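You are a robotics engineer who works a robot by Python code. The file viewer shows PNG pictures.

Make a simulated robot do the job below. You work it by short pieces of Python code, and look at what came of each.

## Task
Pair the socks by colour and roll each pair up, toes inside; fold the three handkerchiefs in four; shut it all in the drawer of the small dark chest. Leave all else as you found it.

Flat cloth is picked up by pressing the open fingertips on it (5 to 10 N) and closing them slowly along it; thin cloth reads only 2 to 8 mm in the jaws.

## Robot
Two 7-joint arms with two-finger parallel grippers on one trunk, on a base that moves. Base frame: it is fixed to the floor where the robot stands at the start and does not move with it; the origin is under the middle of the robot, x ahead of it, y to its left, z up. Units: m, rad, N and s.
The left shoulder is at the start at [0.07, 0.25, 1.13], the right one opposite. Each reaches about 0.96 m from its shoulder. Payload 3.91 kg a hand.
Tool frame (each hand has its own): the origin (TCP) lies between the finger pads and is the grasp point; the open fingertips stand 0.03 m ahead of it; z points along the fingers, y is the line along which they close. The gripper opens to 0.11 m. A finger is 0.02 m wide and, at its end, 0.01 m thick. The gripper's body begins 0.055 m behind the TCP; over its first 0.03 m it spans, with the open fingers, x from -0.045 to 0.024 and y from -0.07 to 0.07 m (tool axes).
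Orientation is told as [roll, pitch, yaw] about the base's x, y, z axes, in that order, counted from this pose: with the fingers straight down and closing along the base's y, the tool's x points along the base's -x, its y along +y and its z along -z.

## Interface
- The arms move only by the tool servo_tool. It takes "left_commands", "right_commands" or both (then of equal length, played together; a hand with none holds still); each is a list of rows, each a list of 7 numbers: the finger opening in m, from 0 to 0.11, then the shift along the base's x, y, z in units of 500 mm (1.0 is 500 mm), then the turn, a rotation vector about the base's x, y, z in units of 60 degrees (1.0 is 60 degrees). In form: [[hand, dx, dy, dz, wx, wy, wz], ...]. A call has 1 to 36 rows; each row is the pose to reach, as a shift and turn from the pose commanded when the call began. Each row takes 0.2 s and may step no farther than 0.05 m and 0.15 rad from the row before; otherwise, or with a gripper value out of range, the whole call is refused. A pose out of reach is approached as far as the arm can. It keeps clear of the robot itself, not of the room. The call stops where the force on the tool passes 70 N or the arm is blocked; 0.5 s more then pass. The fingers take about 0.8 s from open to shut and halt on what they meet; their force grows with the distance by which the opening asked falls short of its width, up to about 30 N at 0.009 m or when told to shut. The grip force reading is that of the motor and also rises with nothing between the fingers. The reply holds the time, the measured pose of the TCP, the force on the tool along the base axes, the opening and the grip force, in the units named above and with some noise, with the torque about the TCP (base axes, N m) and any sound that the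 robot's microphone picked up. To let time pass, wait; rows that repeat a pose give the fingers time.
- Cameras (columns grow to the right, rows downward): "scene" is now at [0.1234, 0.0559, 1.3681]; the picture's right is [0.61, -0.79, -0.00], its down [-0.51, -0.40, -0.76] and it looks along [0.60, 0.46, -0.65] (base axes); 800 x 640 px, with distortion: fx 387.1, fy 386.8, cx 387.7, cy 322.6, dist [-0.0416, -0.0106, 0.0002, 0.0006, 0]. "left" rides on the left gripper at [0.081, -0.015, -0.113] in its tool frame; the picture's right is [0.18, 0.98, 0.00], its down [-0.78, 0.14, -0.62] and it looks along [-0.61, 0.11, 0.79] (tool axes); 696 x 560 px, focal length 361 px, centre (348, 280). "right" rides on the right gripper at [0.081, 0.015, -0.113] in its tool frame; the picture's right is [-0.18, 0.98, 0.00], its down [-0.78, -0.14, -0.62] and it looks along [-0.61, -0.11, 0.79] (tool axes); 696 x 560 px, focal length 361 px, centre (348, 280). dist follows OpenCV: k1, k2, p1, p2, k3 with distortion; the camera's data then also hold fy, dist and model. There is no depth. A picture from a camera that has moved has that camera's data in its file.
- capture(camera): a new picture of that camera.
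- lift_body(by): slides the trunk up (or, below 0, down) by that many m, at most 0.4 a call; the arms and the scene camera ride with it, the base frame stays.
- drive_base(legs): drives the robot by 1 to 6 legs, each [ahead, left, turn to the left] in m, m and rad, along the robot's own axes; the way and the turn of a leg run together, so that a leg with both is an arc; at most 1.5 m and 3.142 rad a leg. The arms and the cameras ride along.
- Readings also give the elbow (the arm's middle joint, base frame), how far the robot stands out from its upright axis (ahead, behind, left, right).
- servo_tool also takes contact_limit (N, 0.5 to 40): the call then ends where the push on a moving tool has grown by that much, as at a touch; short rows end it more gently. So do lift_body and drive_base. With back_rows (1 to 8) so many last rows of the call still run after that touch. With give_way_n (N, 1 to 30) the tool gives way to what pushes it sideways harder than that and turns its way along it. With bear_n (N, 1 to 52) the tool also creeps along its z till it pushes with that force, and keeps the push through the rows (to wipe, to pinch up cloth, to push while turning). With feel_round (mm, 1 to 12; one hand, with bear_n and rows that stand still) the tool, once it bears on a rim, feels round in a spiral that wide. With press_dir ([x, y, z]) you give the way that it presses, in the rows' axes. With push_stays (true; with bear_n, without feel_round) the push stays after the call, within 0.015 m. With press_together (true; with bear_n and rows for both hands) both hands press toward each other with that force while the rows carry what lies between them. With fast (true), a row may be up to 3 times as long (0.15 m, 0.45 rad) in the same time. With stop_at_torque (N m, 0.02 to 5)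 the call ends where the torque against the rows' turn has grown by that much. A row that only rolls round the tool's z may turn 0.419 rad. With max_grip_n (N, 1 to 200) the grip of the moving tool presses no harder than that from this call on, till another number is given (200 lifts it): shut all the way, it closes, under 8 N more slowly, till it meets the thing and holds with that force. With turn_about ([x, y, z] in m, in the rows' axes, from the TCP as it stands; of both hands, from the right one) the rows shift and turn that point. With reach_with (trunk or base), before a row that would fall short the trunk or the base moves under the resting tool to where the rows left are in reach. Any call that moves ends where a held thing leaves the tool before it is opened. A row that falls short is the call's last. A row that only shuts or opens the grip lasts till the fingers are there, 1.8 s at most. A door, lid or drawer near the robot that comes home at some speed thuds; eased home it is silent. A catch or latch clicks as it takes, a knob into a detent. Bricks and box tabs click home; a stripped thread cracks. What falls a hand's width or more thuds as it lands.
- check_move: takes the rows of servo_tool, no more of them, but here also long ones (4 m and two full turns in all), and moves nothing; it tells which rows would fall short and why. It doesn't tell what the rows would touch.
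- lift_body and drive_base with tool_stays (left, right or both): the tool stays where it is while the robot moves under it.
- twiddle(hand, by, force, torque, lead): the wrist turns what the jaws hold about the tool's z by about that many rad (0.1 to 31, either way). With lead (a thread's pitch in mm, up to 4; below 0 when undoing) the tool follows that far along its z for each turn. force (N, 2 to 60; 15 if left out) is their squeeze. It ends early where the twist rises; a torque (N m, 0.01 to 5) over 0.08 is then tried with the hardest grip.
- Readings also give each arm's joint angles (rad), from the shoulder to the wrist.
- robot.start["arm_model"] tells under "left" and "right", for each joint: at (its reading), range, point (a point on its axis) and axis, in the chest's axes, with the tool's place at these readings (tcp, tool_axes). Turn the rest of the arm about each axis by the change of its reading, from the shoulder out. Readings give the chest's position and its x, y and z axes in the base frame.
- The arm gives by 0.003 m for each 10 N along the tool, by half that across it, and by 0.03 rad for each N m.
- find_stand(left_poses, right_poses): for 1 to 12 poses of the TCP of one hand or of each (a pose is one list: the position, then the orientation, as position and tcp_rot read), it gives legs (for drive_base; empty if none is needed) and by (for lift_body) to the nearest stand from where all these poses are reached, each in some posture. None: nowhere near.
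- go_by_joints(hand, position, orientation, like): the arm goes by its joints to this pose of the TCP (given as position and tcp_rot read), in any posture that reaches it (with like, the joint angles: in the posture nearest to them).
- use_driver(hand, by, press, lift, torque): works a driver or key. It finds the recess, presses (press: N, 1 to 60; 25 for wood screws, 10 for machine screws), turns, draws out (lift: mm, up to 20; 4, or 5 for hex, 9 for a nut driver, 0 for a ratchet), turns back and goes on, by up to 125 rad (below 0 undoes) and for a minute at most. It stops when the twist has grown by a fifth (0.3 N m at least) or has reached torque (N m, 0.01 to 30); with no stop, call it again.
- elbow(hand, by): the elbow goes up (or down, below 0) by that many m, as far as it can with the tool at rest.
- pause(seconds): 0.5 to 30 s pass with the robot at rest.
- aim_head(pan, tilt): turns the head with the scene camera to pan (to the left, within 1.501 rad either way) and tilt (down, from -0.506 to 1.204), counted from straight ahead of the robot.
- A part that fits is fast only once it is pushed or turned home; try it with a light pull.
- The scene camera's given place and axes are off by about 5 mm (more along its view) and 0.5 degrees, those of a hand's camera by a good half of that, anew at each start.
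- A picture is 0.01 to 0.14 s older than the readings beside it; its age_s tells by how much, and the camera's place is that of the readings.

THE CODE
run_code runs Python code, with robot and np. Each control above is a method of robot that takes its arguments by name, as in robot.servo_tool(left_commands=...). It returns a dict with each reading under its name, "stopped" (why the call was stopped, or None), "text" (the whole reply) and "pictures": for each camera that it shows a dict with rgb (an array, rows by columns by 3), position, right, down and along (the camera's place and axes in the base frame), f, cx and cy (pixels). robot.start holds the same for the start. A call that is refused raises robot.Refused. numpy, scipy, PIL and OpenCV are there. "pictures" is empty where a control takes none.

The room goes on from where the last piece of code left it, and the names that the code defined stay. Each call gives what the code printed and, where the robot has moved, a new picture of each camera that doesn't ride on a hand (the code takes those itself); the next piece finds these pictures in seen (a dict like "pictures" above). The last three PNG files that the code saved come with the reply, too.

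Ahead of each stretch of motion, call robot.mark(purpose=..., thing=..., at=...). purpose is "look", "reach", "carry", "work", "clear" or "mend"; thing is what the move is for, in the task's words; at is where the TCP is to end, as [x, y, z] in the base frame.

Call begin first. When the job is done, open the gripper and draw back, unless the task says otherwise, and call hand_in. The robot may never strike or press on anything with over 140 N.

Request:
begin()

```text
The code runs in /workdir/runs/start0.
clock: 0.0
left_position: [0.3129, 0.4421, 1.0244]
left_tcp_rot: [-0.002, 0.003, 0.009]
left_force: [0.0, 0.0, 0.0]
left_ft_torque: [0.0, 0.0, 0.0]
left_width: 0.1101
left_gripper_force: 0.0
left_joint angles: [0.724, 1.955, -0.59, 2.398, 1.887, -1.475, 0.585]
left_elbow: [-0.0101, 0.6251, 1.246]
right_position: [0.5734, 0.0581, 1.0494]
right_tcp_rot: [0.001, 0.01, 0.0]
right_force: [0.0, 0.0, 0.0]
right_ft_torque: [0.0, 0.0, 0.0]
right_width: 0.1101
right_gripper_force: 0.0
right_joint angles: [1.669, 0.157, -1.41, 1.471, -1.482, 1.752, -1.81]
right_elbow: [0.466, -0.2931, 1.173]
trunk travel left (down, up): [-0.565, 0.375]
robot x, y, heading: [-0.0005, -0.0004, 0.001]
stands out: [0.62, 0.29, 0.71, 0.36]
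chest position: [0.0032, 0.0018, 1.1301]
chest axes: [[1.0, 0.0, -0.0029], [0.0, 1.0, -0.0018], [0.0029, 0.0018, 1.0]]
head pan, tilt: [0.654, 0.703]
at 0 s; pictures: scene
```

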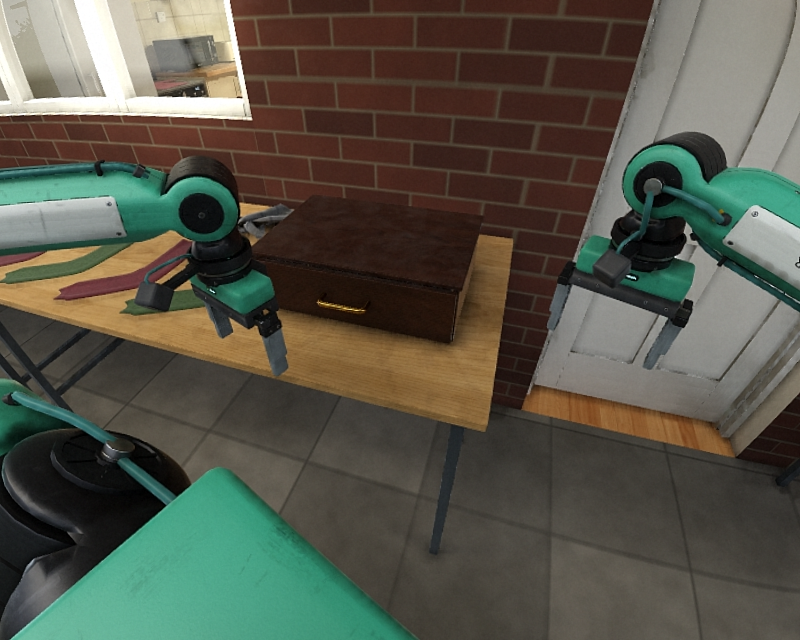

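```python
import numpy as np, json
from PIL import Image
print(robot.start.keys())
for k,v in robot.start.items():
    if k not in('pictures','text'): print(k,v)
def save(p,name,scale=1,box=None):
    im=Image.fromarray(p['rgb'].astype(np.uint8))
    if box: im=im.crop(box)
    if scale!=1: im=im.resize((int(im.width*scale),int(im.height*scale)),Image.LANCZOS)
    im.save(name)
p=robot.start['pictures']['scene']
print({k:v for k,v in p.items() if k!='rgb'})
save(p,'s0.png',2)
for c in('left','right'):
    r=robot.capture(camera=c)
    q=r['pictures'][c]
    print({k:v for k,v in q.items() if k!='rgb'})
    save(q,c+'0.png')
print([m for m in dir(robot) if not m.startswith('_')])
```

```text
dict_keys(['stopped', 'text', 'clock', 'left_position', 'left_tcp_rot', 'left_force', 'left_ft_torque', 'left_width', 'left_gripper_force', 'left_joint angles', 'left_elbow', 'right_position', 'right_tcp_rot', 'right_force', 'right_ft_torque', 'right_width', 'right_gripper_force', 'right_joint angles', 'right_elbow', 'trunk travel left (down, up)', 'robot x, y, heading', 'stands out', 'chest position', 'chest axes', 'head pan, tilt', 'pictures', 'arm_model'])
stopped None
clock 0.0
left_position [0.3129, 0.4421, 1.0244]
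left_tcp_rot [-0.002, 0.003, 0.009]
left_force [0.0, 0.0, 0.0]
left_ft_torque [0.0, 0.0, 0.0]
left_width 0.1101
left_gripper_force 0.0
left_joint angles [0.724, 1.955, -0.59, 2.398, 1.887, -1.475, 0.585]
left_elbow [-0.0101, 0.6251, 1.246]
right_position [0.5734, 0.0581, 1.0494]
right_tcp_rot [0.001, 0.01, 0.0]
right_force [0.0, 0.0, 0.0]
right_ft_torque [0.0, 0.0, 0.0]
right_width 0.1101
right_gripper_force 0.0
right_joint angles [1.669, 0.157, -1.41, 1.471, -1.482, 1.752, -1.81]
right_elbow [0.466, -0.2931, 1.173]
trunk travel left (down, up) [-0.565, 0.375]
robot x, y, heading [-0.0005, -0.0004, 0.001]
stands out [0.62, 0.29, 0.71, 0.36]
chest position [0.0032, 0.0018, 1.1301]
chest axes [[1.0, 0.0, -0.0029], [0.0, 1.0, -0.0018], [0.0029, 0.0018, 1.0]]
head pan, tilt [0.654, 0.703]
arm_model {'left': {'at': [0.72379, 1.95459, -0.59079, 2.39826, 1.88757, -1.47515, 0.58416], 'range': [[-1.15192, 2.96706], [-0.40143, 2.56563], [-2.56563, 2.56563], [0.03491, 2.51327], [-2.86234, 2.86234], [-2.00713, 2.00713], [-3.00197, 3.00197]], 'point': [[0.0667, 0.1724, 0.0008], [0.0667, 0.248, 0.001], [0.0368, 0.3592, 0.0348], [-0.0135, 0.6228, 0.1169], [0.0962, 0.5743, 0.1119], [0.3064, 0.4381, 0.0881], [0.3065, 0.4382, 0.0331]], 'axis': [[0.0, -1.0, -0.0018], [0.7473, -0.0012, 0.6644], [0.2488, -0.9267, -0.2815], [0.0954, 0.3127, -0.9451], [-0.8354, 0.5414, 0.0948], [-0.5441, -0.839, -0.003], [-0.0022, -0.0022, 1.0]], 'slides': [False, False, False, False, False, False, False], 'tcp': [0.3068, 0.4385, -0.1019], 'tool_axes': [[-1.0, -0.0089, -0.0022], [-0.0089, 1.0, 0.0021], [0.0022, 0.0022, -1.0]]}, 'right': {'at': [1.66923, 0.15638, -1.41075, 1.47166, -1.48213, 1.75179, -1.81008], 'range': [[-1.15192, 2.96706], [-0.40143, 2.56563], [-2.56563, 2.56563], [0.03491, 2.51327], [-2.86234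, 2.86234], [-2.00713, 2.00713], [-3.00197, 3.00197]], 'point': [[0.0667, -0.1764, 0.0002], [0.0667, -0.252, 0.0001], [0.1846, -0.2708, 0.012], [0.4625, -0.2949, 0.0434], [0.5095, -0.1869, 0.0669], [0.5682, 0.0533, 0.1134], [0.5679, 0.0536, 0.0584]], 'axis': [[0.0, -1.0, -0.0018], [0.1011, 0.0018, -0.9949], [0.9827, -0.1559, 0.0996], [-0.1245, -0.1591, 0.9794], [0.2334, 0.9547, 0.1848], [-0.9716, 0.2365, 0.0053], [-0.004, 0.006, -1.0]], 'slides': [False, False, False, False, False, False, False], 'tcp': [0.5674, 0.0544, -0.0766], 'tool_axes': [[-1.0, -0.0005, 0.004], [-0.0004, 1.0, 0.006], [-0.004, 0.006, -1.0]]}}
{'position': array([0.1234, 0.0559, 1.3681]), 'right': array([ 6.094e-01, -7.928e-01, -3.000e-04]), 'down': array([-0.5145, -0.3952, -0.761 ]), 'along': array([ 0.6032,  0.464 , -0.6487]), 'f': 387.1, 'cx': 387.7, 'cy': 322.6, 'fy': 386.8, 'dist': array([-0.0416, -0.0106,  0.0002,  0.0006,  0.    ]), 'model': 'radial', 'age_s': 0.046}
{'position': array([0.2325, 0.4274, 1.1376]), 'right': array([-1.867e-01,  9.824e-01, -8.000e-04]), 'down': array([0.777 , 0.1482, 0.612 ]), 'along': array([ 0.6013,  0.1137, -0.7909]), 'f': 360.7, 'cx': 348.0, 'cy': 280.0, 'age_s': 0.043}
{'position': array([0.4941, 0.0732, 1.1634]), 'right': array([1.782e-01, 9.840e-01, 5.000e-04]), 'down': array([ 0.7819, -0.1418,  0.6071]), 'along': array([ 0.5975, -0.1078, -0.7946]), 'f': 360.7, 'cx': 348.0, 'cy': 280.0, 'age_s': 0.022}
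['Refused', 'start']
at 0 s; pictures: s0.png, left0.png, right0.png
```

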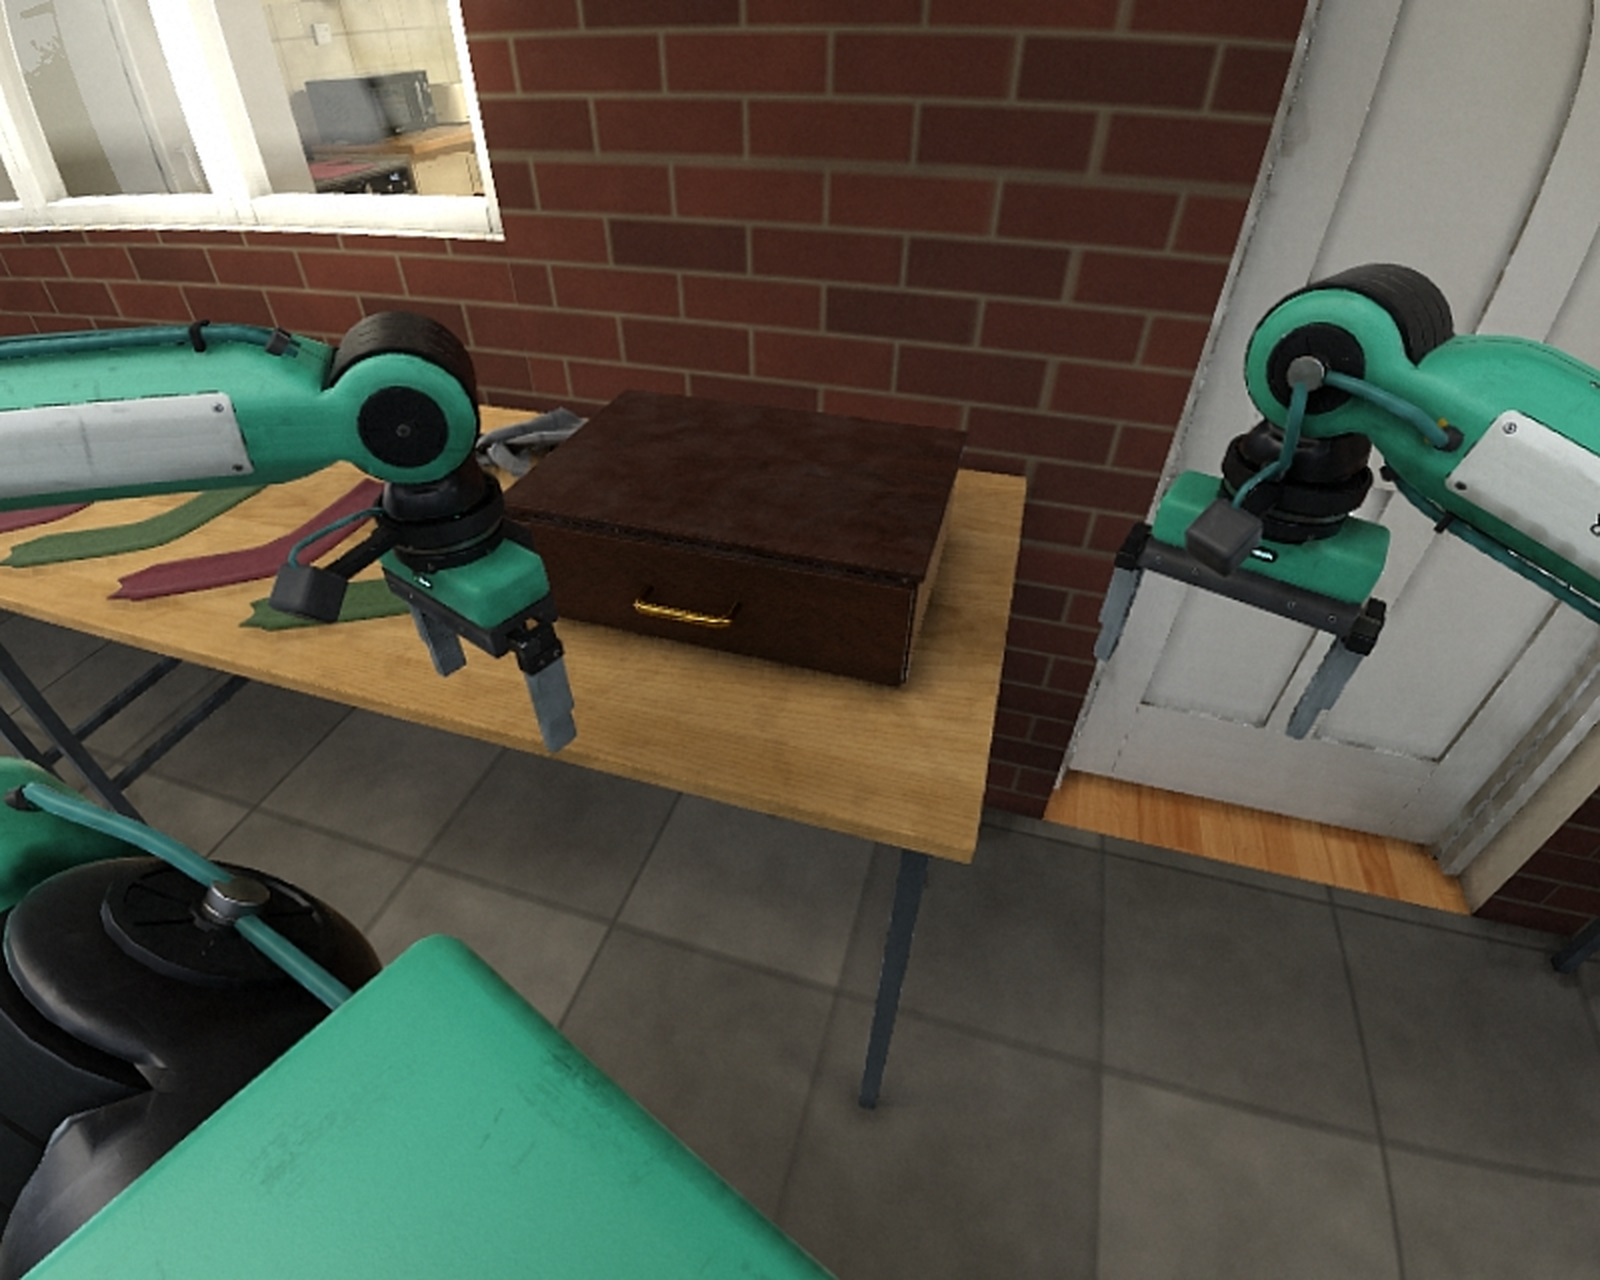

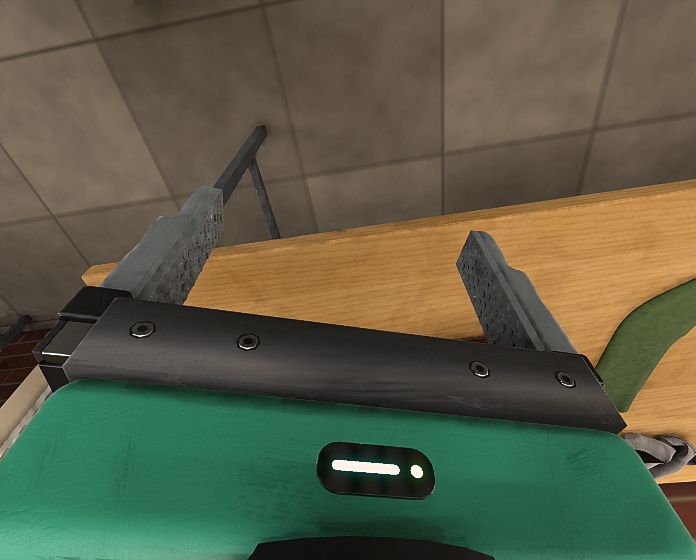

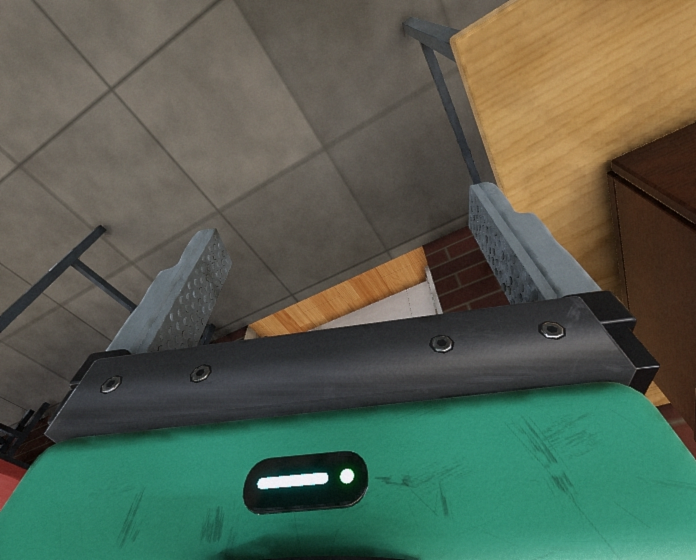

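```python
import cv2
def ray(p,u,v):
    if 'dist' in p:
        K=np.array([[p['f'],0,p['cx']],[0,p.get('fy',p['f']),p['cy']],[0,0,1]])
        x,y=cv2.undistortPoints(np.array([[[u,v]]],float),K,np.array(p['dist']))[0,0]
    else:
        x,y=(u-p['cx'])/p['f'],(v-p['cy'])/p['f']
    d=x*np.array(p['right'])+y*np.array(p['down'])+np.array(p['along'])
    return np.array(p['position']),d/np.linalg.norm(d)
def onz(p,u,v,z):
    o,d=ray(p,u,v); return o+d*(z-o[2])/d[2]
def tri(*obs):
    A=np.zeros((3,3));b=np.zeros(3);R=[]
    for p,u,v in obs:
        o,d=ray(p,u,v);M=np.eye(3)-np.outer(d,d);A+=M;b+=M@o;R.append((o,M))
    x=np.linalg.solve(A,b)
    return x,[round(float(np.linalg.norm(M@(x-o))),4) for o,M in R]
def proj(p,X):
    X=np.atleast_2d(np.array(X,float))-np.array(p['position'])
    c=np.stack([X@np.array(p['right']),X@np.array(p['down']),X@np.array(p['along'])],1)
    x,y=c[:,0]/c[:,2],c[:,1]/c[:,2]
    if 'dist' in p:
        k1,k2,p1,p2,k3=p['dist'];r2=x*x+y*y;f=1+k1*r2+k2*r2**2+k3*r2**3
        x,y=x*f+2*p1*x*y+p2*(r2+2*x*x),y*f+p1*(r2+2*y*y)+2*p2*x*y
    return np.stack([p['f']*x+p['cx'],p.get('fy',p['f'])*y+p['cy']],1)
def cap(c):
    return robot.capture(camera=c)['pictures'][c]
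S0=robot.start['pictures']['scene'];L0=cap('left');R0=cap('right')
np.set_printoptions(precision=4,suppress=True)
print(tri((S0,487,424),(R0,451,39),(L0,84,268)))
print(tri((S0,487,424),(R0,451,39)))
print('chest top corner',tri((S0,461,290),(R0,609,161)))
robot.mark(purpose='look',thing='socks and handkerchiefs on the table',at=[0.3129,0.4421,1.0244])
r=robot.aim_head(pan=1.35,tilt=0.55)
print(r['text'])
```

```text
(array([0.5392, 0.1606, 0.7909]), [0.007, 0.0072, 0.0047])
(array([0.5312, 0.1545, 0.8128]), [0.003, 0.003])
chest top corner (array([0.5911, 0.2373, 0.9851]), [0.0397, 0.0397])
clock: 1.5
left_position: [0.3128, 0.4423, 1.0245]
left_tcp_rot: [-0.002, 0.005, 0.009]
left_force: [0.1, -0.3, 0.2]
left_ft_torque: [0.04, 0.02, 0.0]
left_width: 0.1101
left_gripper_force: 0.2
left_joint angles: [0.724, 1.955, -0.592, 2.398, 1.888, -1.475, 0.583]
left_elbow: [-0.0101, 0.6251, 1.246]
right_position: [0.5735, 0.0584, 1.0495]
right_tcp_rot: [0.001, 0.01, 0.0]
right_force: [0.1, 0.4, 0.1]
right_ft_torque: [-0.05, 0.01, 0.0]
right_width: 0.1101
right_gripper_force: 0.0
right_joint angles: [1.67, 0.155, -1.41, 1.47, -1.482, 1.752, -1.81]
right_elbow: [0.4659, -0.2921, 1.1732]
trunk travel left (down, up): [-0.565, 0.375]
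robot x, y, heading: [-0.0005, -0.0004, 0.001]
stands out: [0.62, 0.29, 0.71, 0.36]
chest position: [0.0032, 0.0019, 1.1301]
chest axes: [[1.0, 0.0, -0.0029], [0.0, 1.0, -0.0018], [0.0029, 0.0018, 1.0]]
head pan, tilt: [1.349, 0.55]
at 1 s; pictures: scene
```

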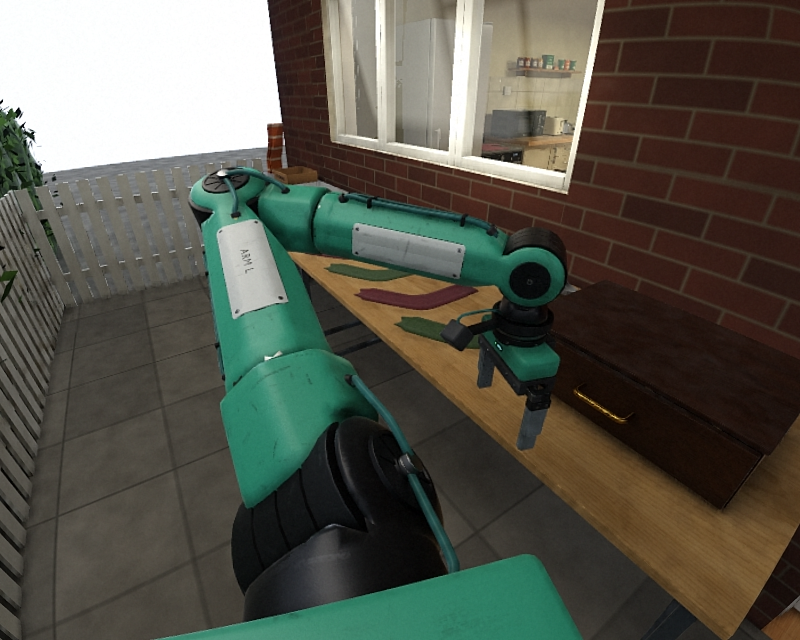

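```python
S1=seen['scene']
save(S1,'s1.png',3,(230,100,640,420))
print(S1['position'],S1['along'])
for z in (0.76,0.79):
    print('z',z)
    for n,(p,u,v) in dict(c=(S0,487,424),e1=(S0,0,298),back=(S0,513,238),back2=(S0,240,203),e2=(S1,292,254),e3=(S1,520,455),e4=(S1,745,635),chestFR=(S0,452,343),chestFR1=(S1,724,510),
        Lc=(L0,84,268),Le=(L0,690,181),Rc=(R0,451,39),Re=(R0,520,0)).items():
        print(n,onz(p,u,v,z))
for n,(p,u,v) in dict(f1=(S1,65,307),f2=(S1,22,540),f3=(S1,200,280),w=(S0,523,410),w2=(S0,738,457),leg=(S0,434,553)).items():
    print(n,onz(p,u,v,0))
```

```text
[0.0743 0.0931 1.382 ] [ 0.1853  0.8308 -0.5249]
z 0.76
c [0.5707 0.1672 0.76  ]
e1 [0.1095 1.4209 0.76  ]
back [1.2795 0.4259 0.76  ]
back2 [0.9068 1.3799 0.76  ]
e2 [0.0139 1.7227 0.76  ]
e3 [0.4396 0.5318 0.76  ]
e4 [0.597  0.1567 0.76  ]
chestFR [0.7213 0.3307 0.76  ]
chestFR1 [0.7348 0.3289 0.76  ]
Lc [0.5642 0.1432 0.76  ]
Le [0.3155 0.8227 0.76  ]
Rc [0.5364 0.1633 0.76  ]
Re [0.5182 0.2235 0.76  ]
z 0.79
c [0.5486 0.1617 0.79  ]
e1 [0.1102 1.3535 0.79  ]
back [1.2224 0.4076 0.79  ]
back2 [0.8682 1.3146 0.79  ]
e2 [0.0168 1.6441 0.79  ]
e3 [0.422  0.5106 0.79  ]
e4 [0.5718 0.1537 0.79  ]
chestFR [0.6918 0.3171 0.79  ]
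chestFR1 [0.7029 0.3175 0.79  ]
Lc [0.5378 0.1657 0.79  ]
Le [0.3089 0.7912 0.79  ]
Rc [0.5333 0.1566 0.79  ]
Re [0.5164 0.2123 0.79  ]
f1 [-1.7878  3.0513  0.    ]
f2 [-1.107   1.0773  0.    ]
f3 [-0.83    3.3012 -0.    ]
w [1.2895 0.2141 0.    ]
w2 [ 1.5925 -0.5909  0.    ]
leg [0.5739 0.214  0.    ]
at 1 s; pictures: s1.png
```

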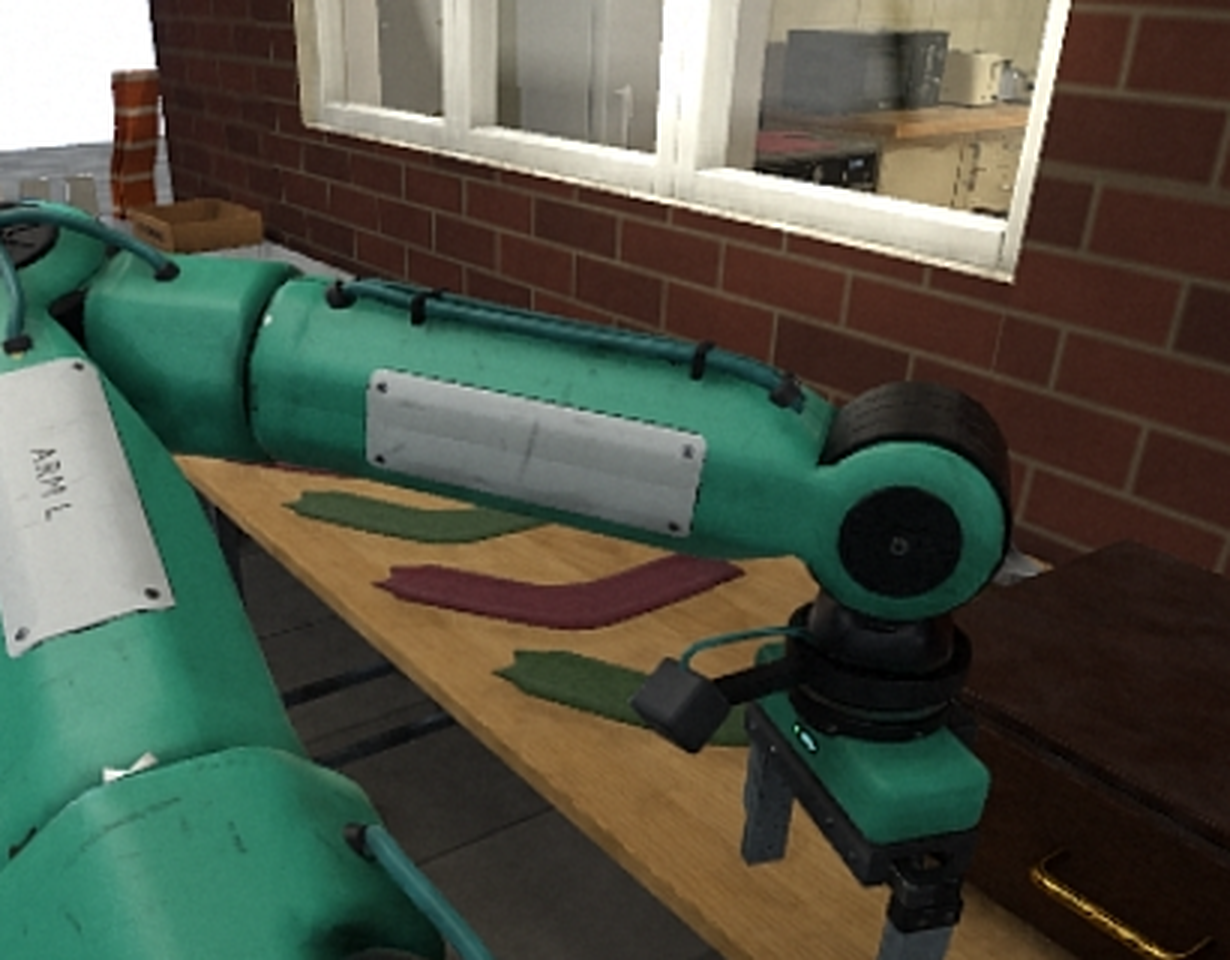

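```python
TZ=0.79
TH=np.arctan2(0.5486-0.1102,1.3535-0.1617)
C0=np.array([0.54,0.16]);U=np.array([np.cos(TH),np.sin(TH)]);V=np.array([-U[1],U[0]])
def T(X):
    X=np.array(X,float);d=X[...,:2]-C0
    return np.concatenate([np.stack([d@U,d@V],-1),X[...,2:]],-1)
def B(u,v,z=None):
    xy=C0+u*U+v*V
    return np.array([xy[0],xy[1],TZ if z is None else z])
print(TH,T([0,0,0]))
for n,(p,u,v) in dict(g1=(S1,395,324),r1=(S1,355,294),r1far=(S1,478,290),g2=(S1,324,268),g1b=(S0,120,312),r1b=(S0,54,298),g2b=(S0,0,282),chestFR=(S0,452,343),keys=(S0,262,225),
   box=(S1,288,184),e2=(S1,292,254),back=(S0,513,238),back2=(S0,240,203)).items():
    print(n,T(onz(p,u,v,TZ)))
for z in (0.90,0.92,0.94):
    print(z,[T(onz(S0,u,v,z)) for u,v in((461,290),(483,216),(312,196),(250,254))])
for n,(p,u,v) in dict(f1=(S1,65,307),f2=(S1,22,540),f3=(S1,200,280),w=(S0,523,410),leg=(S0,434,553)).items():
    print(n,T(onz(p,u,v,0)))
```

```text
0.35248480703539065 [-0.562   0.0363  0.    ]
g1 [0.073  0.8872 0.79  ]
r1 [0.0667 1.1162 0.79  ]
r1far [0.4292 0.9152 0.79  ]
g2 [0.0712 1.3689 0.79  ]
g1b [0.0638 0.8847 0.79  ]
r1b [0.0556 1.1094 0.79  ]
g2b [0.0626 1.3512 0.79  ]
chestFR [0.1967 0.0951 0.79  ]
keys [0.5719 0.7943 0.79  ]
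box [0.4859 2.8768 0.79  ]
e2 [0.0214 1.5735 0.79  ]
back [ 0.726  -0.0032  0.79  ]
back2 [0.7066 0.9703 0.79  ]
0.9 [array([0.2419, 0.0962, 0.9   ]), array([0.6121, 0.0938, 0.9   ]), array([0.5986, 0.6096, 0.9   ]), array([0.2398, 0.5976, 0.9   ])]
0.92 [array([0.2133, 0.0941, 0.92  ]), array([0.5677, 0.0917, 0.92  ]), array([0.5548, 0.5855, 0.92  ]), array([0.2113, 0.5741, 0.92  ])]
0.94 [array([0.1847, 0.0919, 0.94  ]), array([0.5233, 0.0897, 0.94  ]), array([0.511 , 0.5615, 0.94  ]), array([0.1828, 0.5505, 0.94  ])]
f1 [-1.1865  3.5172  0.    ]
f2 [-1.229   1.4295  0.    ]
f3 [-0.2013  3.421  -0.    ]
w [ 0.7221 -0.2079  0.    ]
leg [0.0505 0.039  0.    ]
at 1 s; pictures: none, as the robot has not moved
```

```python
from scipy.spatial.transform import Rotation as Rot
ST={}
def upd(r):
    for k,v in r.items():
        if k not in('pictures','text'): ST[k]=v
    return r
upd(r)
def brief(r=None):
    s=ST
    out=f"t={s['clock']} stop={s.get('stopped')} base={s['robot x, y, heading']} T={T(list(s['robot x, y, heading'][:2])+[0])[:2]} chestz={s['chest position'][2]}"
    for h in('left','right'):
        out+=f"\n {h}: T={T(s[h+'_position'])} rot={s[h+'_tcp_rot']} F={s[h+'_force']} w={s[h+'_width']} g={s[h+'_gripper_force']} q={s[h+'_joint angles']} elb={T(s[h+'_elbow'])}"
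    print(out)
def leg_to(u,v,th=None):
    x,y,h=ST['robot x, y, heading'];th=TH if th is None else th
    d=B(u,v)[:2]-[x,y];a=th-h
    c,s=np.cos(h+a/2),np.sin(h+a/2);k=1 if abs(a)<1e-4 else (a/2)/np.sin(a/2)
    return [float(k*(c*d[0]+s*d[1])),float(k*(-s*d[0]+c*d[1])),float(a)]
lg=leg_to(-0.5,0.58);print(lg)
robot.mark(purpose='reach',thing='drawer of the small dark chest',at=B(0.07,0.64,1.05).tolist())
upd(robot.aim_head(pan=0.0,tilt=0.75))
r=upd(robot.drive_base(legs=[lg]));brief();print(r['text'][-300:])
```

```text
[-0.033595851448587385, 0.5493386281738574, 0.35148480703539065]
t=7.0 stop=None base=[-0.1268, 0.5342, 0.342] T=[-0.4966  0.5814] chestz=1.1301
 left: T=[-0.1824  1.0243  1.0242] rot=[-0.004, 0.005, 0.358] F=[-0.2, -0.5, -0.3] w=0.1101 g=0.1 q=[0.724, 1.957, -0.592, 2.396, 1.888, -1.475, 0.583] elb=[-0.5042  1.2073  1.246 ]
 right: T=[0.0765 0.6391 1.0496] rot=[0.0, 0.01, 0.349] F=[0.1, 0.0, -0.1] w=0.1101 g=0.1 q=[1.67, 0.154, -1.412, 1.47, -1.482, 1.752, -1.81] elb=[-0.0327  0.2879  1.173 ]
89, 1.173]
trunk travel left (down, up): [-0.565, 0.375]
robot x, y, heading: [-0.1268, 0.5342, 0.342]
stands out: [0.62, 0.29, 0.71, 0.36]
chest position: [-0.1255, 0.5387, 1.1301]
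chest axes: [[0.9401, 0.3409, -0.0028], [-0.3409, 0.9401, -0.0023], [0.0019, 0.0031, 1.0]]
head pan, tilt: [0.0, 0.75]
at 7 s; pictures: scene
```

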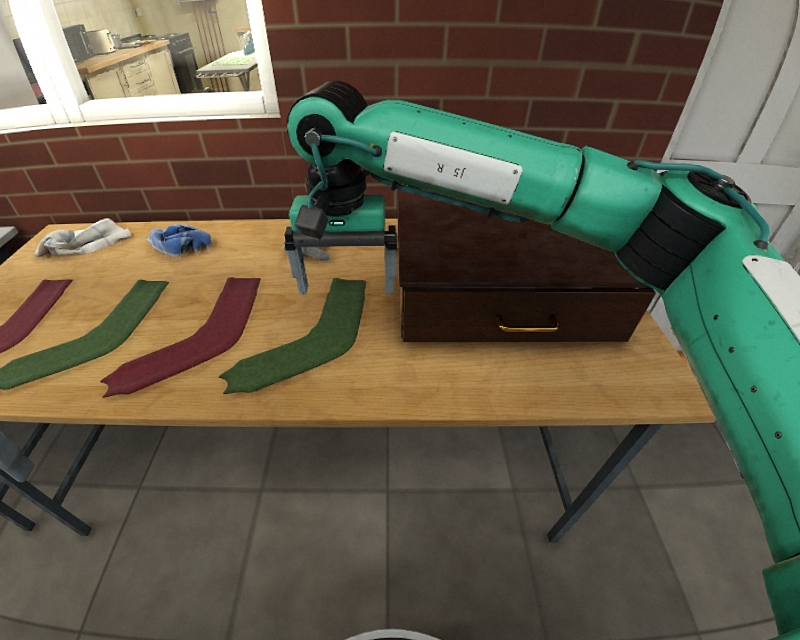

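```python
S2=seen['scene']
save(S2,'a.png',3.5,(0,190,420,430))
save(S2,'b.png',4,(380,260,680,370))
R2=cap('right');L2=cap('left')
Image.fromarray(np.hstack([L2['rgb'],R2['rgb']])).save('c.png')
print(S2['position'],T(S2['position']))
```

```text
[0.0022 0.5856 1.364 ] [-0.3578  0.5851  1.364 ]
at 7 s; pictures: a.png, b.png, c.png
```

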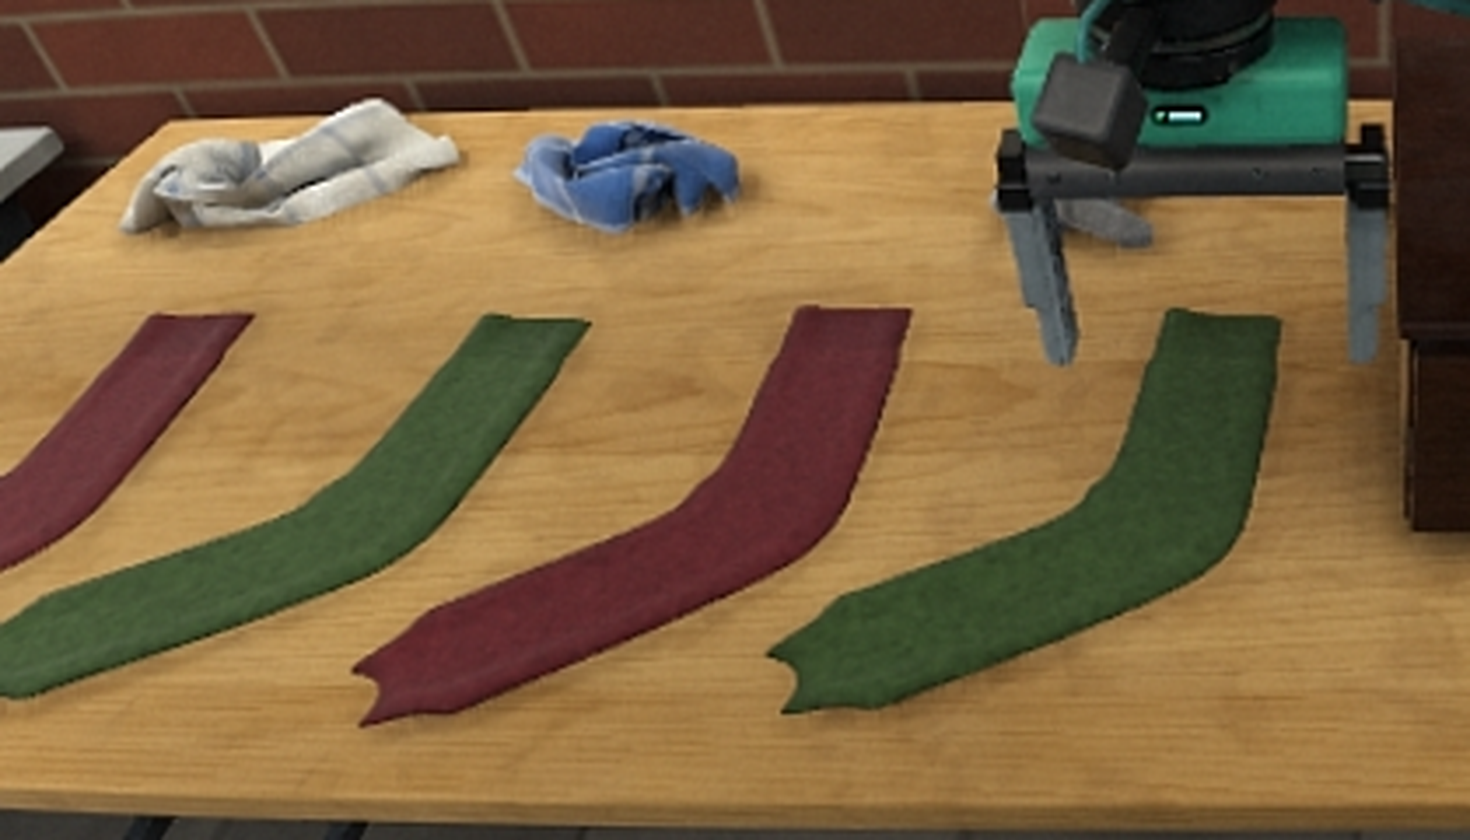

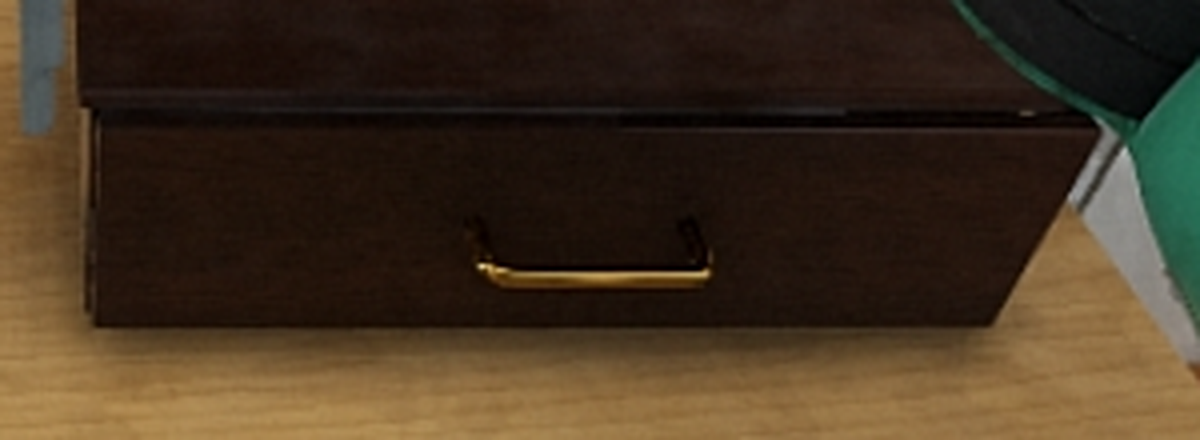

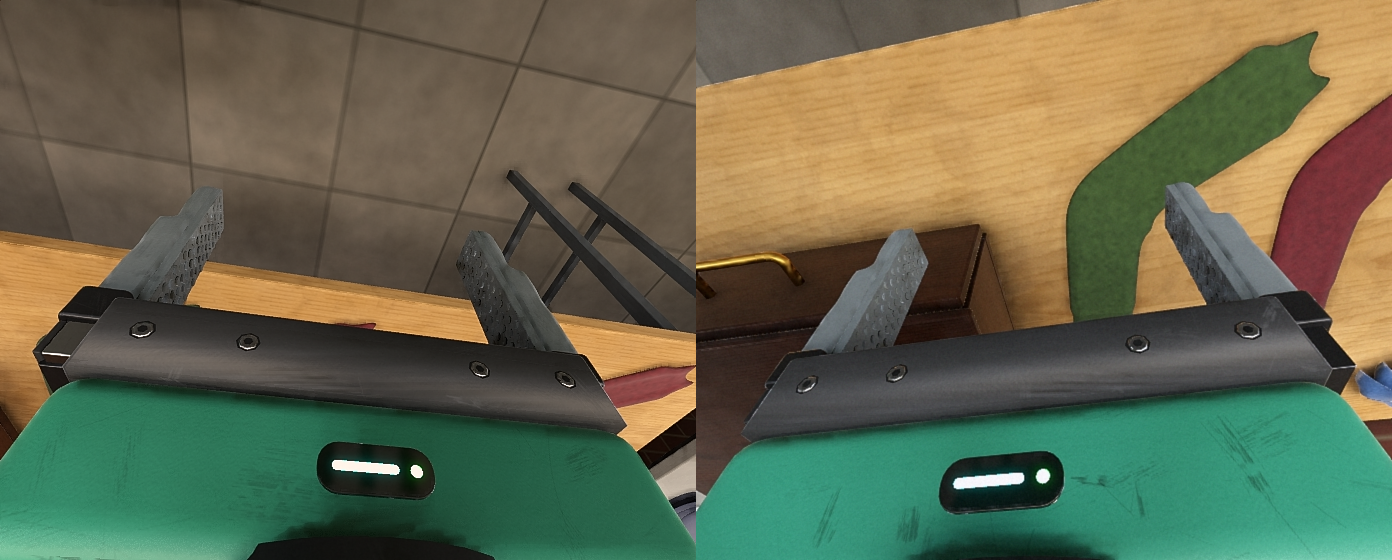

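```python
from PIL import ImageDraw
def top(p,u0,u1,v0,v1,z=None,ppm=1000,grid=0.05,name=None,gain=1.0):
    z=TZ if z is None else z
    H=int((u1-u0)*ppm);W=int((v1-v0)*ppm)
    uu=u1-(np.arange(H)+.5)/ppm;vv=v1-(np.arange(W)+.5)/ppm
    UU,VV=np.meshgrid(uu,vv,indexing='ij')
    X=np.stack([C0[0]+UU*U[0]+VV*V[0],C0[1]+UU*U[1]+VV*V[1],np.full_like(UU,z)],-1).reshape(-1,3)
    px=proj(p,X).astype(np.float32)
    px[((X-p['position'])@p['along'])<0.02]=-10
    px=px.reshape(H,W,2)
    im=cv2.remap(p['rgb'].astype(np.uint8),px[...,0],px[...,1],cv2.INTER_CUBIC)
    if gain!=1: im=np.clip(im*gain,0,255).astype(np.uint8)
    if not grid: return im
    I=Image.fromarray(im);d=ImageDraw.Draw(I,'RGBA')
    for a in np.arange(np.ceil(u0/grid-1e-6),np.floor(u1/grid+1e-6)+1)*grid:
        y=(u1-a)*ppm;d.line([(0,y),(W,y)],fill=(255,255,255,55));d.text((2,y+1),f'{a:.2f}',fill=(255,255,0,255))
    for a in np.arange(np.ceil(v0/grid-1e-6),np.floor(v1/grid+1e-6)+1)*grid:
        x=(v1-a)*ppm;d.line([(x,0),(x,H)],fill=(255,255,255,55));d.text((x+2,2),f'{a:.2f}',fill=(255,255,0,255))
    if name: I.save(name)
    return I
def tt(*o):
    x,e=tri(*o);return T(x),e
print('toe1',tt((S2,780/3.5,190+713/3.5),(R2,1317-696,31)))
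print('toe2',tt((S2,766/3.5,190+655/3.5),(R2,1330-696,78)))
print('toe1 S1',tt((S2,780/3.5,190+713/3.5),(S1,394.5,324.3)))
print('handle L bend',tt((S2,380+487/4,260+274/4),(R2,782-696,260)))
print('handle L root',tt((S2,380+475/4,260+226/4),(R2,798-696,281)))
print('drawer BL',tt((S2,380+96/4,260+326/4),(R2,979-696,225)))
print('drawer TL',tt((S2,380+100/4,260+126/4),(R2,966-696,305)))
print('handle L',tt((S2,380+487/4,260+274/4),(S1,576,391),(S0,319,303)))
print('handle R',tt((S2,380+705/4,260+274/4),(S1,625,420),(S0,365,311)))
print('drawer BR',tt((S2,380+992/4,260+326/4),(S1,722,507),(S0,451,341)))
print('drawer TR',tt((S2,380+1098/4,260+128/4),(S1,761,456),(S0,457,294)))
top(S2,-0.05,0.78,0.0,1.7,name='a.png')
```

```text
toe1 (array([0.0559, 0.8754, 0.8004]), [0.0019, 0.0019])
toe2 (array([0.0949, 0.8959, 0.7992]), [0.0011, 0.0011])
toe1 S1 (array([0.0653, 0.8817, 0.7928]), [0.0023, 0.0023])
handle L bend (array([0.1405, 0.3764, 0.8816]), [0.0002, 0.0002])
handle L root (array([0.1652, 0.3784, 0.8859]), [0.0018, 0.0018])
drawer BL (array([0.1718, 0.5497, 0.8155]), [0.0003, 0.0003])
drawer TL (array([0.1878, 0.5505, 0.9287]), [0.0001, 0.0001])
handle L (array([0.1461, 0.3739, 0.8768]), [0.0008, 0.0046, 0.0038])
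handle R (array([0.1463, 0.2738, 0.8792]), [0.0027, 0.0059, 0.0033])
drawer BR (array([0.1758, 0.0964, 0.8151]), [0.0038, 0.0043, 0.0006])
drawer TR (array([0.1798, 0.0969, 0.9362]), [0.0011, 0.004, 0.003])
at 7 s; pictures: a.png
```

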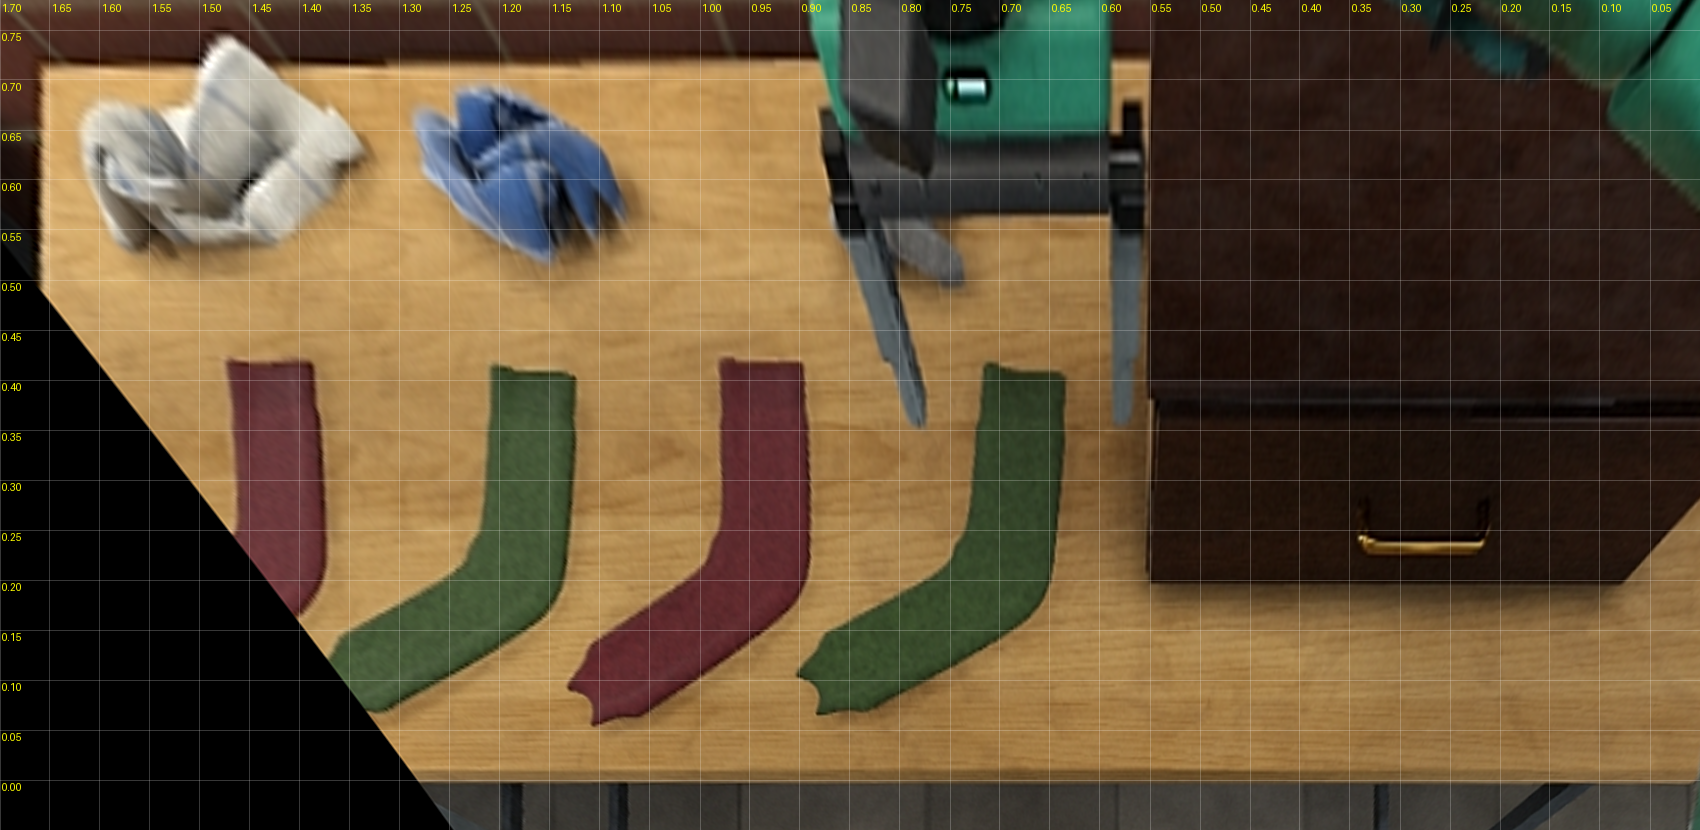

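```python
import time
TZ=0.798
RZ=Rot.from_euler('z',TH).as_matrix()   # table -> base
D0=np.diag([-1.,1,-1])
def nrm(a): a=np.array(a,float);return a/np.linalg.norm(a)
def Rzy(z,y):
    z=nrm(z);y=np.array(y,float);y=nrm(y-z*(y@z));return np.stack([np.cross(y,z),y,z],1)
def Rzx(z,x):
    z=nrm(z);x=np.array(x,float);x=nrm(x-z*(x@z));return np.stack([x,np.cross(z,x),z],1)
def rv(axis,deg): return Rot.from_rotvec(nrm(axis)*np.radians(deg)).as_matrix()
def Rd(yaw): return rv([0,0,1],yaw)@D0
def pose(h):
    return T(ST[h+'_position']),RZ.T@Rot.from_euler('xyz',ST[h+'_tcp_rot']).as_matrix()@D0
def Bp(p): return B(*p).tolist()
def Beul(R): return Rot.from_matrix(RZ@R@D0).as_euler('xyz').tolist()
GR={'left':0.11,'right':0.11}
def mark(purpose,thing,p): robot.mark(purpose=purpose,thing=thing,at=[round(x,4) for x in Bp(p)])
def plan(paths,v=0.2,w=0.65,smooth=1,hold=0):
    """paths: {hand:[(p,R,g[,speed]),...]} in table coords; same count for both hands. -> {hand:[(p,R,g)] per row}"""
    K={};n=len(next(iter(paths.values())));sp=[v]*n
    for h,wps in paths.items():
        p,R=pose(h);g=GR[h];k=[(p,R,g)]
        for i,wp in enumerate(wps):
            p=p if wp[0] is None else np.array(wp[0],float);R=R if wp[1] is None else wp[1];g=g if wp[2] is None else wp[2]
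            if len(wp)>3: sp[i]=wp[3]
            k.append((p,R,g))
        K[h]=k
    dur=[]
    for i in range(n):
        d=1e-3
        for k in K.values():
            d=max(d,np.linalg.norm(k[i+1][0]-k[i][0])/sp[i],Rot.from_matrix(k[i+1][1]@k[i][1].T).magnitude()/w,abs(k[i+1][2]-k[i][2])/0.14)
        dur.append(d)
    t=np.r_[0,np.cumsum(dur)];N=max(1,int(np.ceil(t[-1]/0.2-1e-6)));ts=np.arange(1,N+1)*t[-1]/N
    out={}
    for h,k in K.items():
        rows=[]
        for x in ts:
            i=min(n-1,np.searchsorted(t,x-1e-9)-1);a=(x-t[i])/dur[i]
            r=Rot.from_matrix(k[i+1][1]@k[i][1].T).as_rotvec()
            rows.append((k[i][0]+a*(k[i+1][0]-k[i][0]),Rot.from_rotvec(a*r).as_matrix()@k[i][1],k[i][2]+a*(k[i+1][2]-k[i][2])))
        if smooth and N>2:
            ex=[k[0]]*2+rows+[rows[-1]]*2;sm=[]
            for j in range(1,len(ex)-1):
                a,b,c=ex[j-1],ex[j],ex[j+1]
                dr=0.25*(Rot.from_matrix(a[1]@b[1].T).as_rotvec()+Rot.from_matrix(c[1]@b[1].T).as_rotvec())
                sm.append((0.25*a[0]+0.5*b[0]+0.25*c[0],Rot.from_rotvec(dr).as_matrix()@b[1],b[2]))
            rows=sm
        out[h]=rows+[rows[-1]]*hold
    return out
def torows(rows,p0,R0):
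    return [[float(np.clip(g,0,0.11))]+(RZ@(p-p0)/0.5).tolist()+(RZ@Rot.from_matrix(R@R0.T).as_rotvec()/(np.pi/3)).tolist() for p,R,g in rows]
def play(P,**kw):
    N=len(next(iter(P.values())));ref={h:pose(h) for h in P};i=0
    while i<N:
        j=min(N,i+36)
        if N-i>36 and N-i<=72: j=i+(N-i+1)//2
        for h in P:   # keep each call's turn under 170 deg
            for m in range(i,j):
                if Rot.from_matrix(P[h][m][1]@ref[h][1].T).magnitude()>2.95: j=m;break
        args={h+'_commands':torows(P[h][i:j],*ref[h]) for h in P}
        r=upd(robot.servo_tool(**args,**kw))
        for h in P: GR[h]=P[h][j-1][2];ref[h]=P[h][j-1][:2]
        if r['stopped']: print('STOP:',r['stopped']);return r
        i=j
    return r
def go(left=None,right=None,v=0.2,w=0.65,smooth=1,hold=0,**kw):
    paths={h:x for h,x in(('left',left),('right',right)) if x}
    return play(plan(paths,v,w,smooth,hold),**kw)
def chk(left=None,right=None,v=0.2,w=0.65):
    paths={h:x for h,x in(('left',left),('right',right)) if x}
    P=plan(paths,v,w,0);N=len(next(iter(P.values())));idx=np.unique(np.linspace(0,N-1,min(N,36)).round().astype(int))
    r=robot.check_move(**{h+'_commands':torows([P[h][i] for i in idx],*pose(h)) for h in P})
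    print(N,'rows:',r['text'][:900]);return r
a=np.radians(62);zt=np.array([np.sin(a),0,-np.cos(a)]);yt=np.array([np.cos(a),0,np.sin(a)])
BAR=np.array([0.142,0.325,0.880])
for s in(1,-1):
    Rh=Rzy(zt,s*yt);print(s,Rh[:,0])
    r=chk(right=[([0.03,0.40,1.0],None,0.06),(BAR-0.08*zt,Rh,0.035),(BAR-0.017*zt,Rh,0.035),(BAR-0.017*zt-[0.25,0,0],Rh,0)])
print(r.keys())
```

```text
1 [-0.  1.  0.]
29 rows: right hand would fall short: row 21, 22, 23, 24, 25, 26, 27, 28, 29 (row 21: joint 5 at its end (1 is at the shoulder); short by 0.01 m and 0.122 rad; the last pose is in reach with the trunk moved by 0.1 m; with reach_with the robot looks for a place from which the rows are in reach)
-1 [ 0. -1.  0.]
29 rows: right hand would fall short: row 21, 22, 23, 24, 25, 26, 27, 28, 29 (row 21: joint 3, 5 at its end (1 is at the shoulder); short by 0.01 m and 0.122 rad; the last pose is in reach with the trunk moved by 0.1 m; with reach_with the robot looks for a place from which the rows are in reach)
dict_keys(['stopped', 'text', 'right hand would fall short', 'pictures'])
at 7 s; pictures: scene
```

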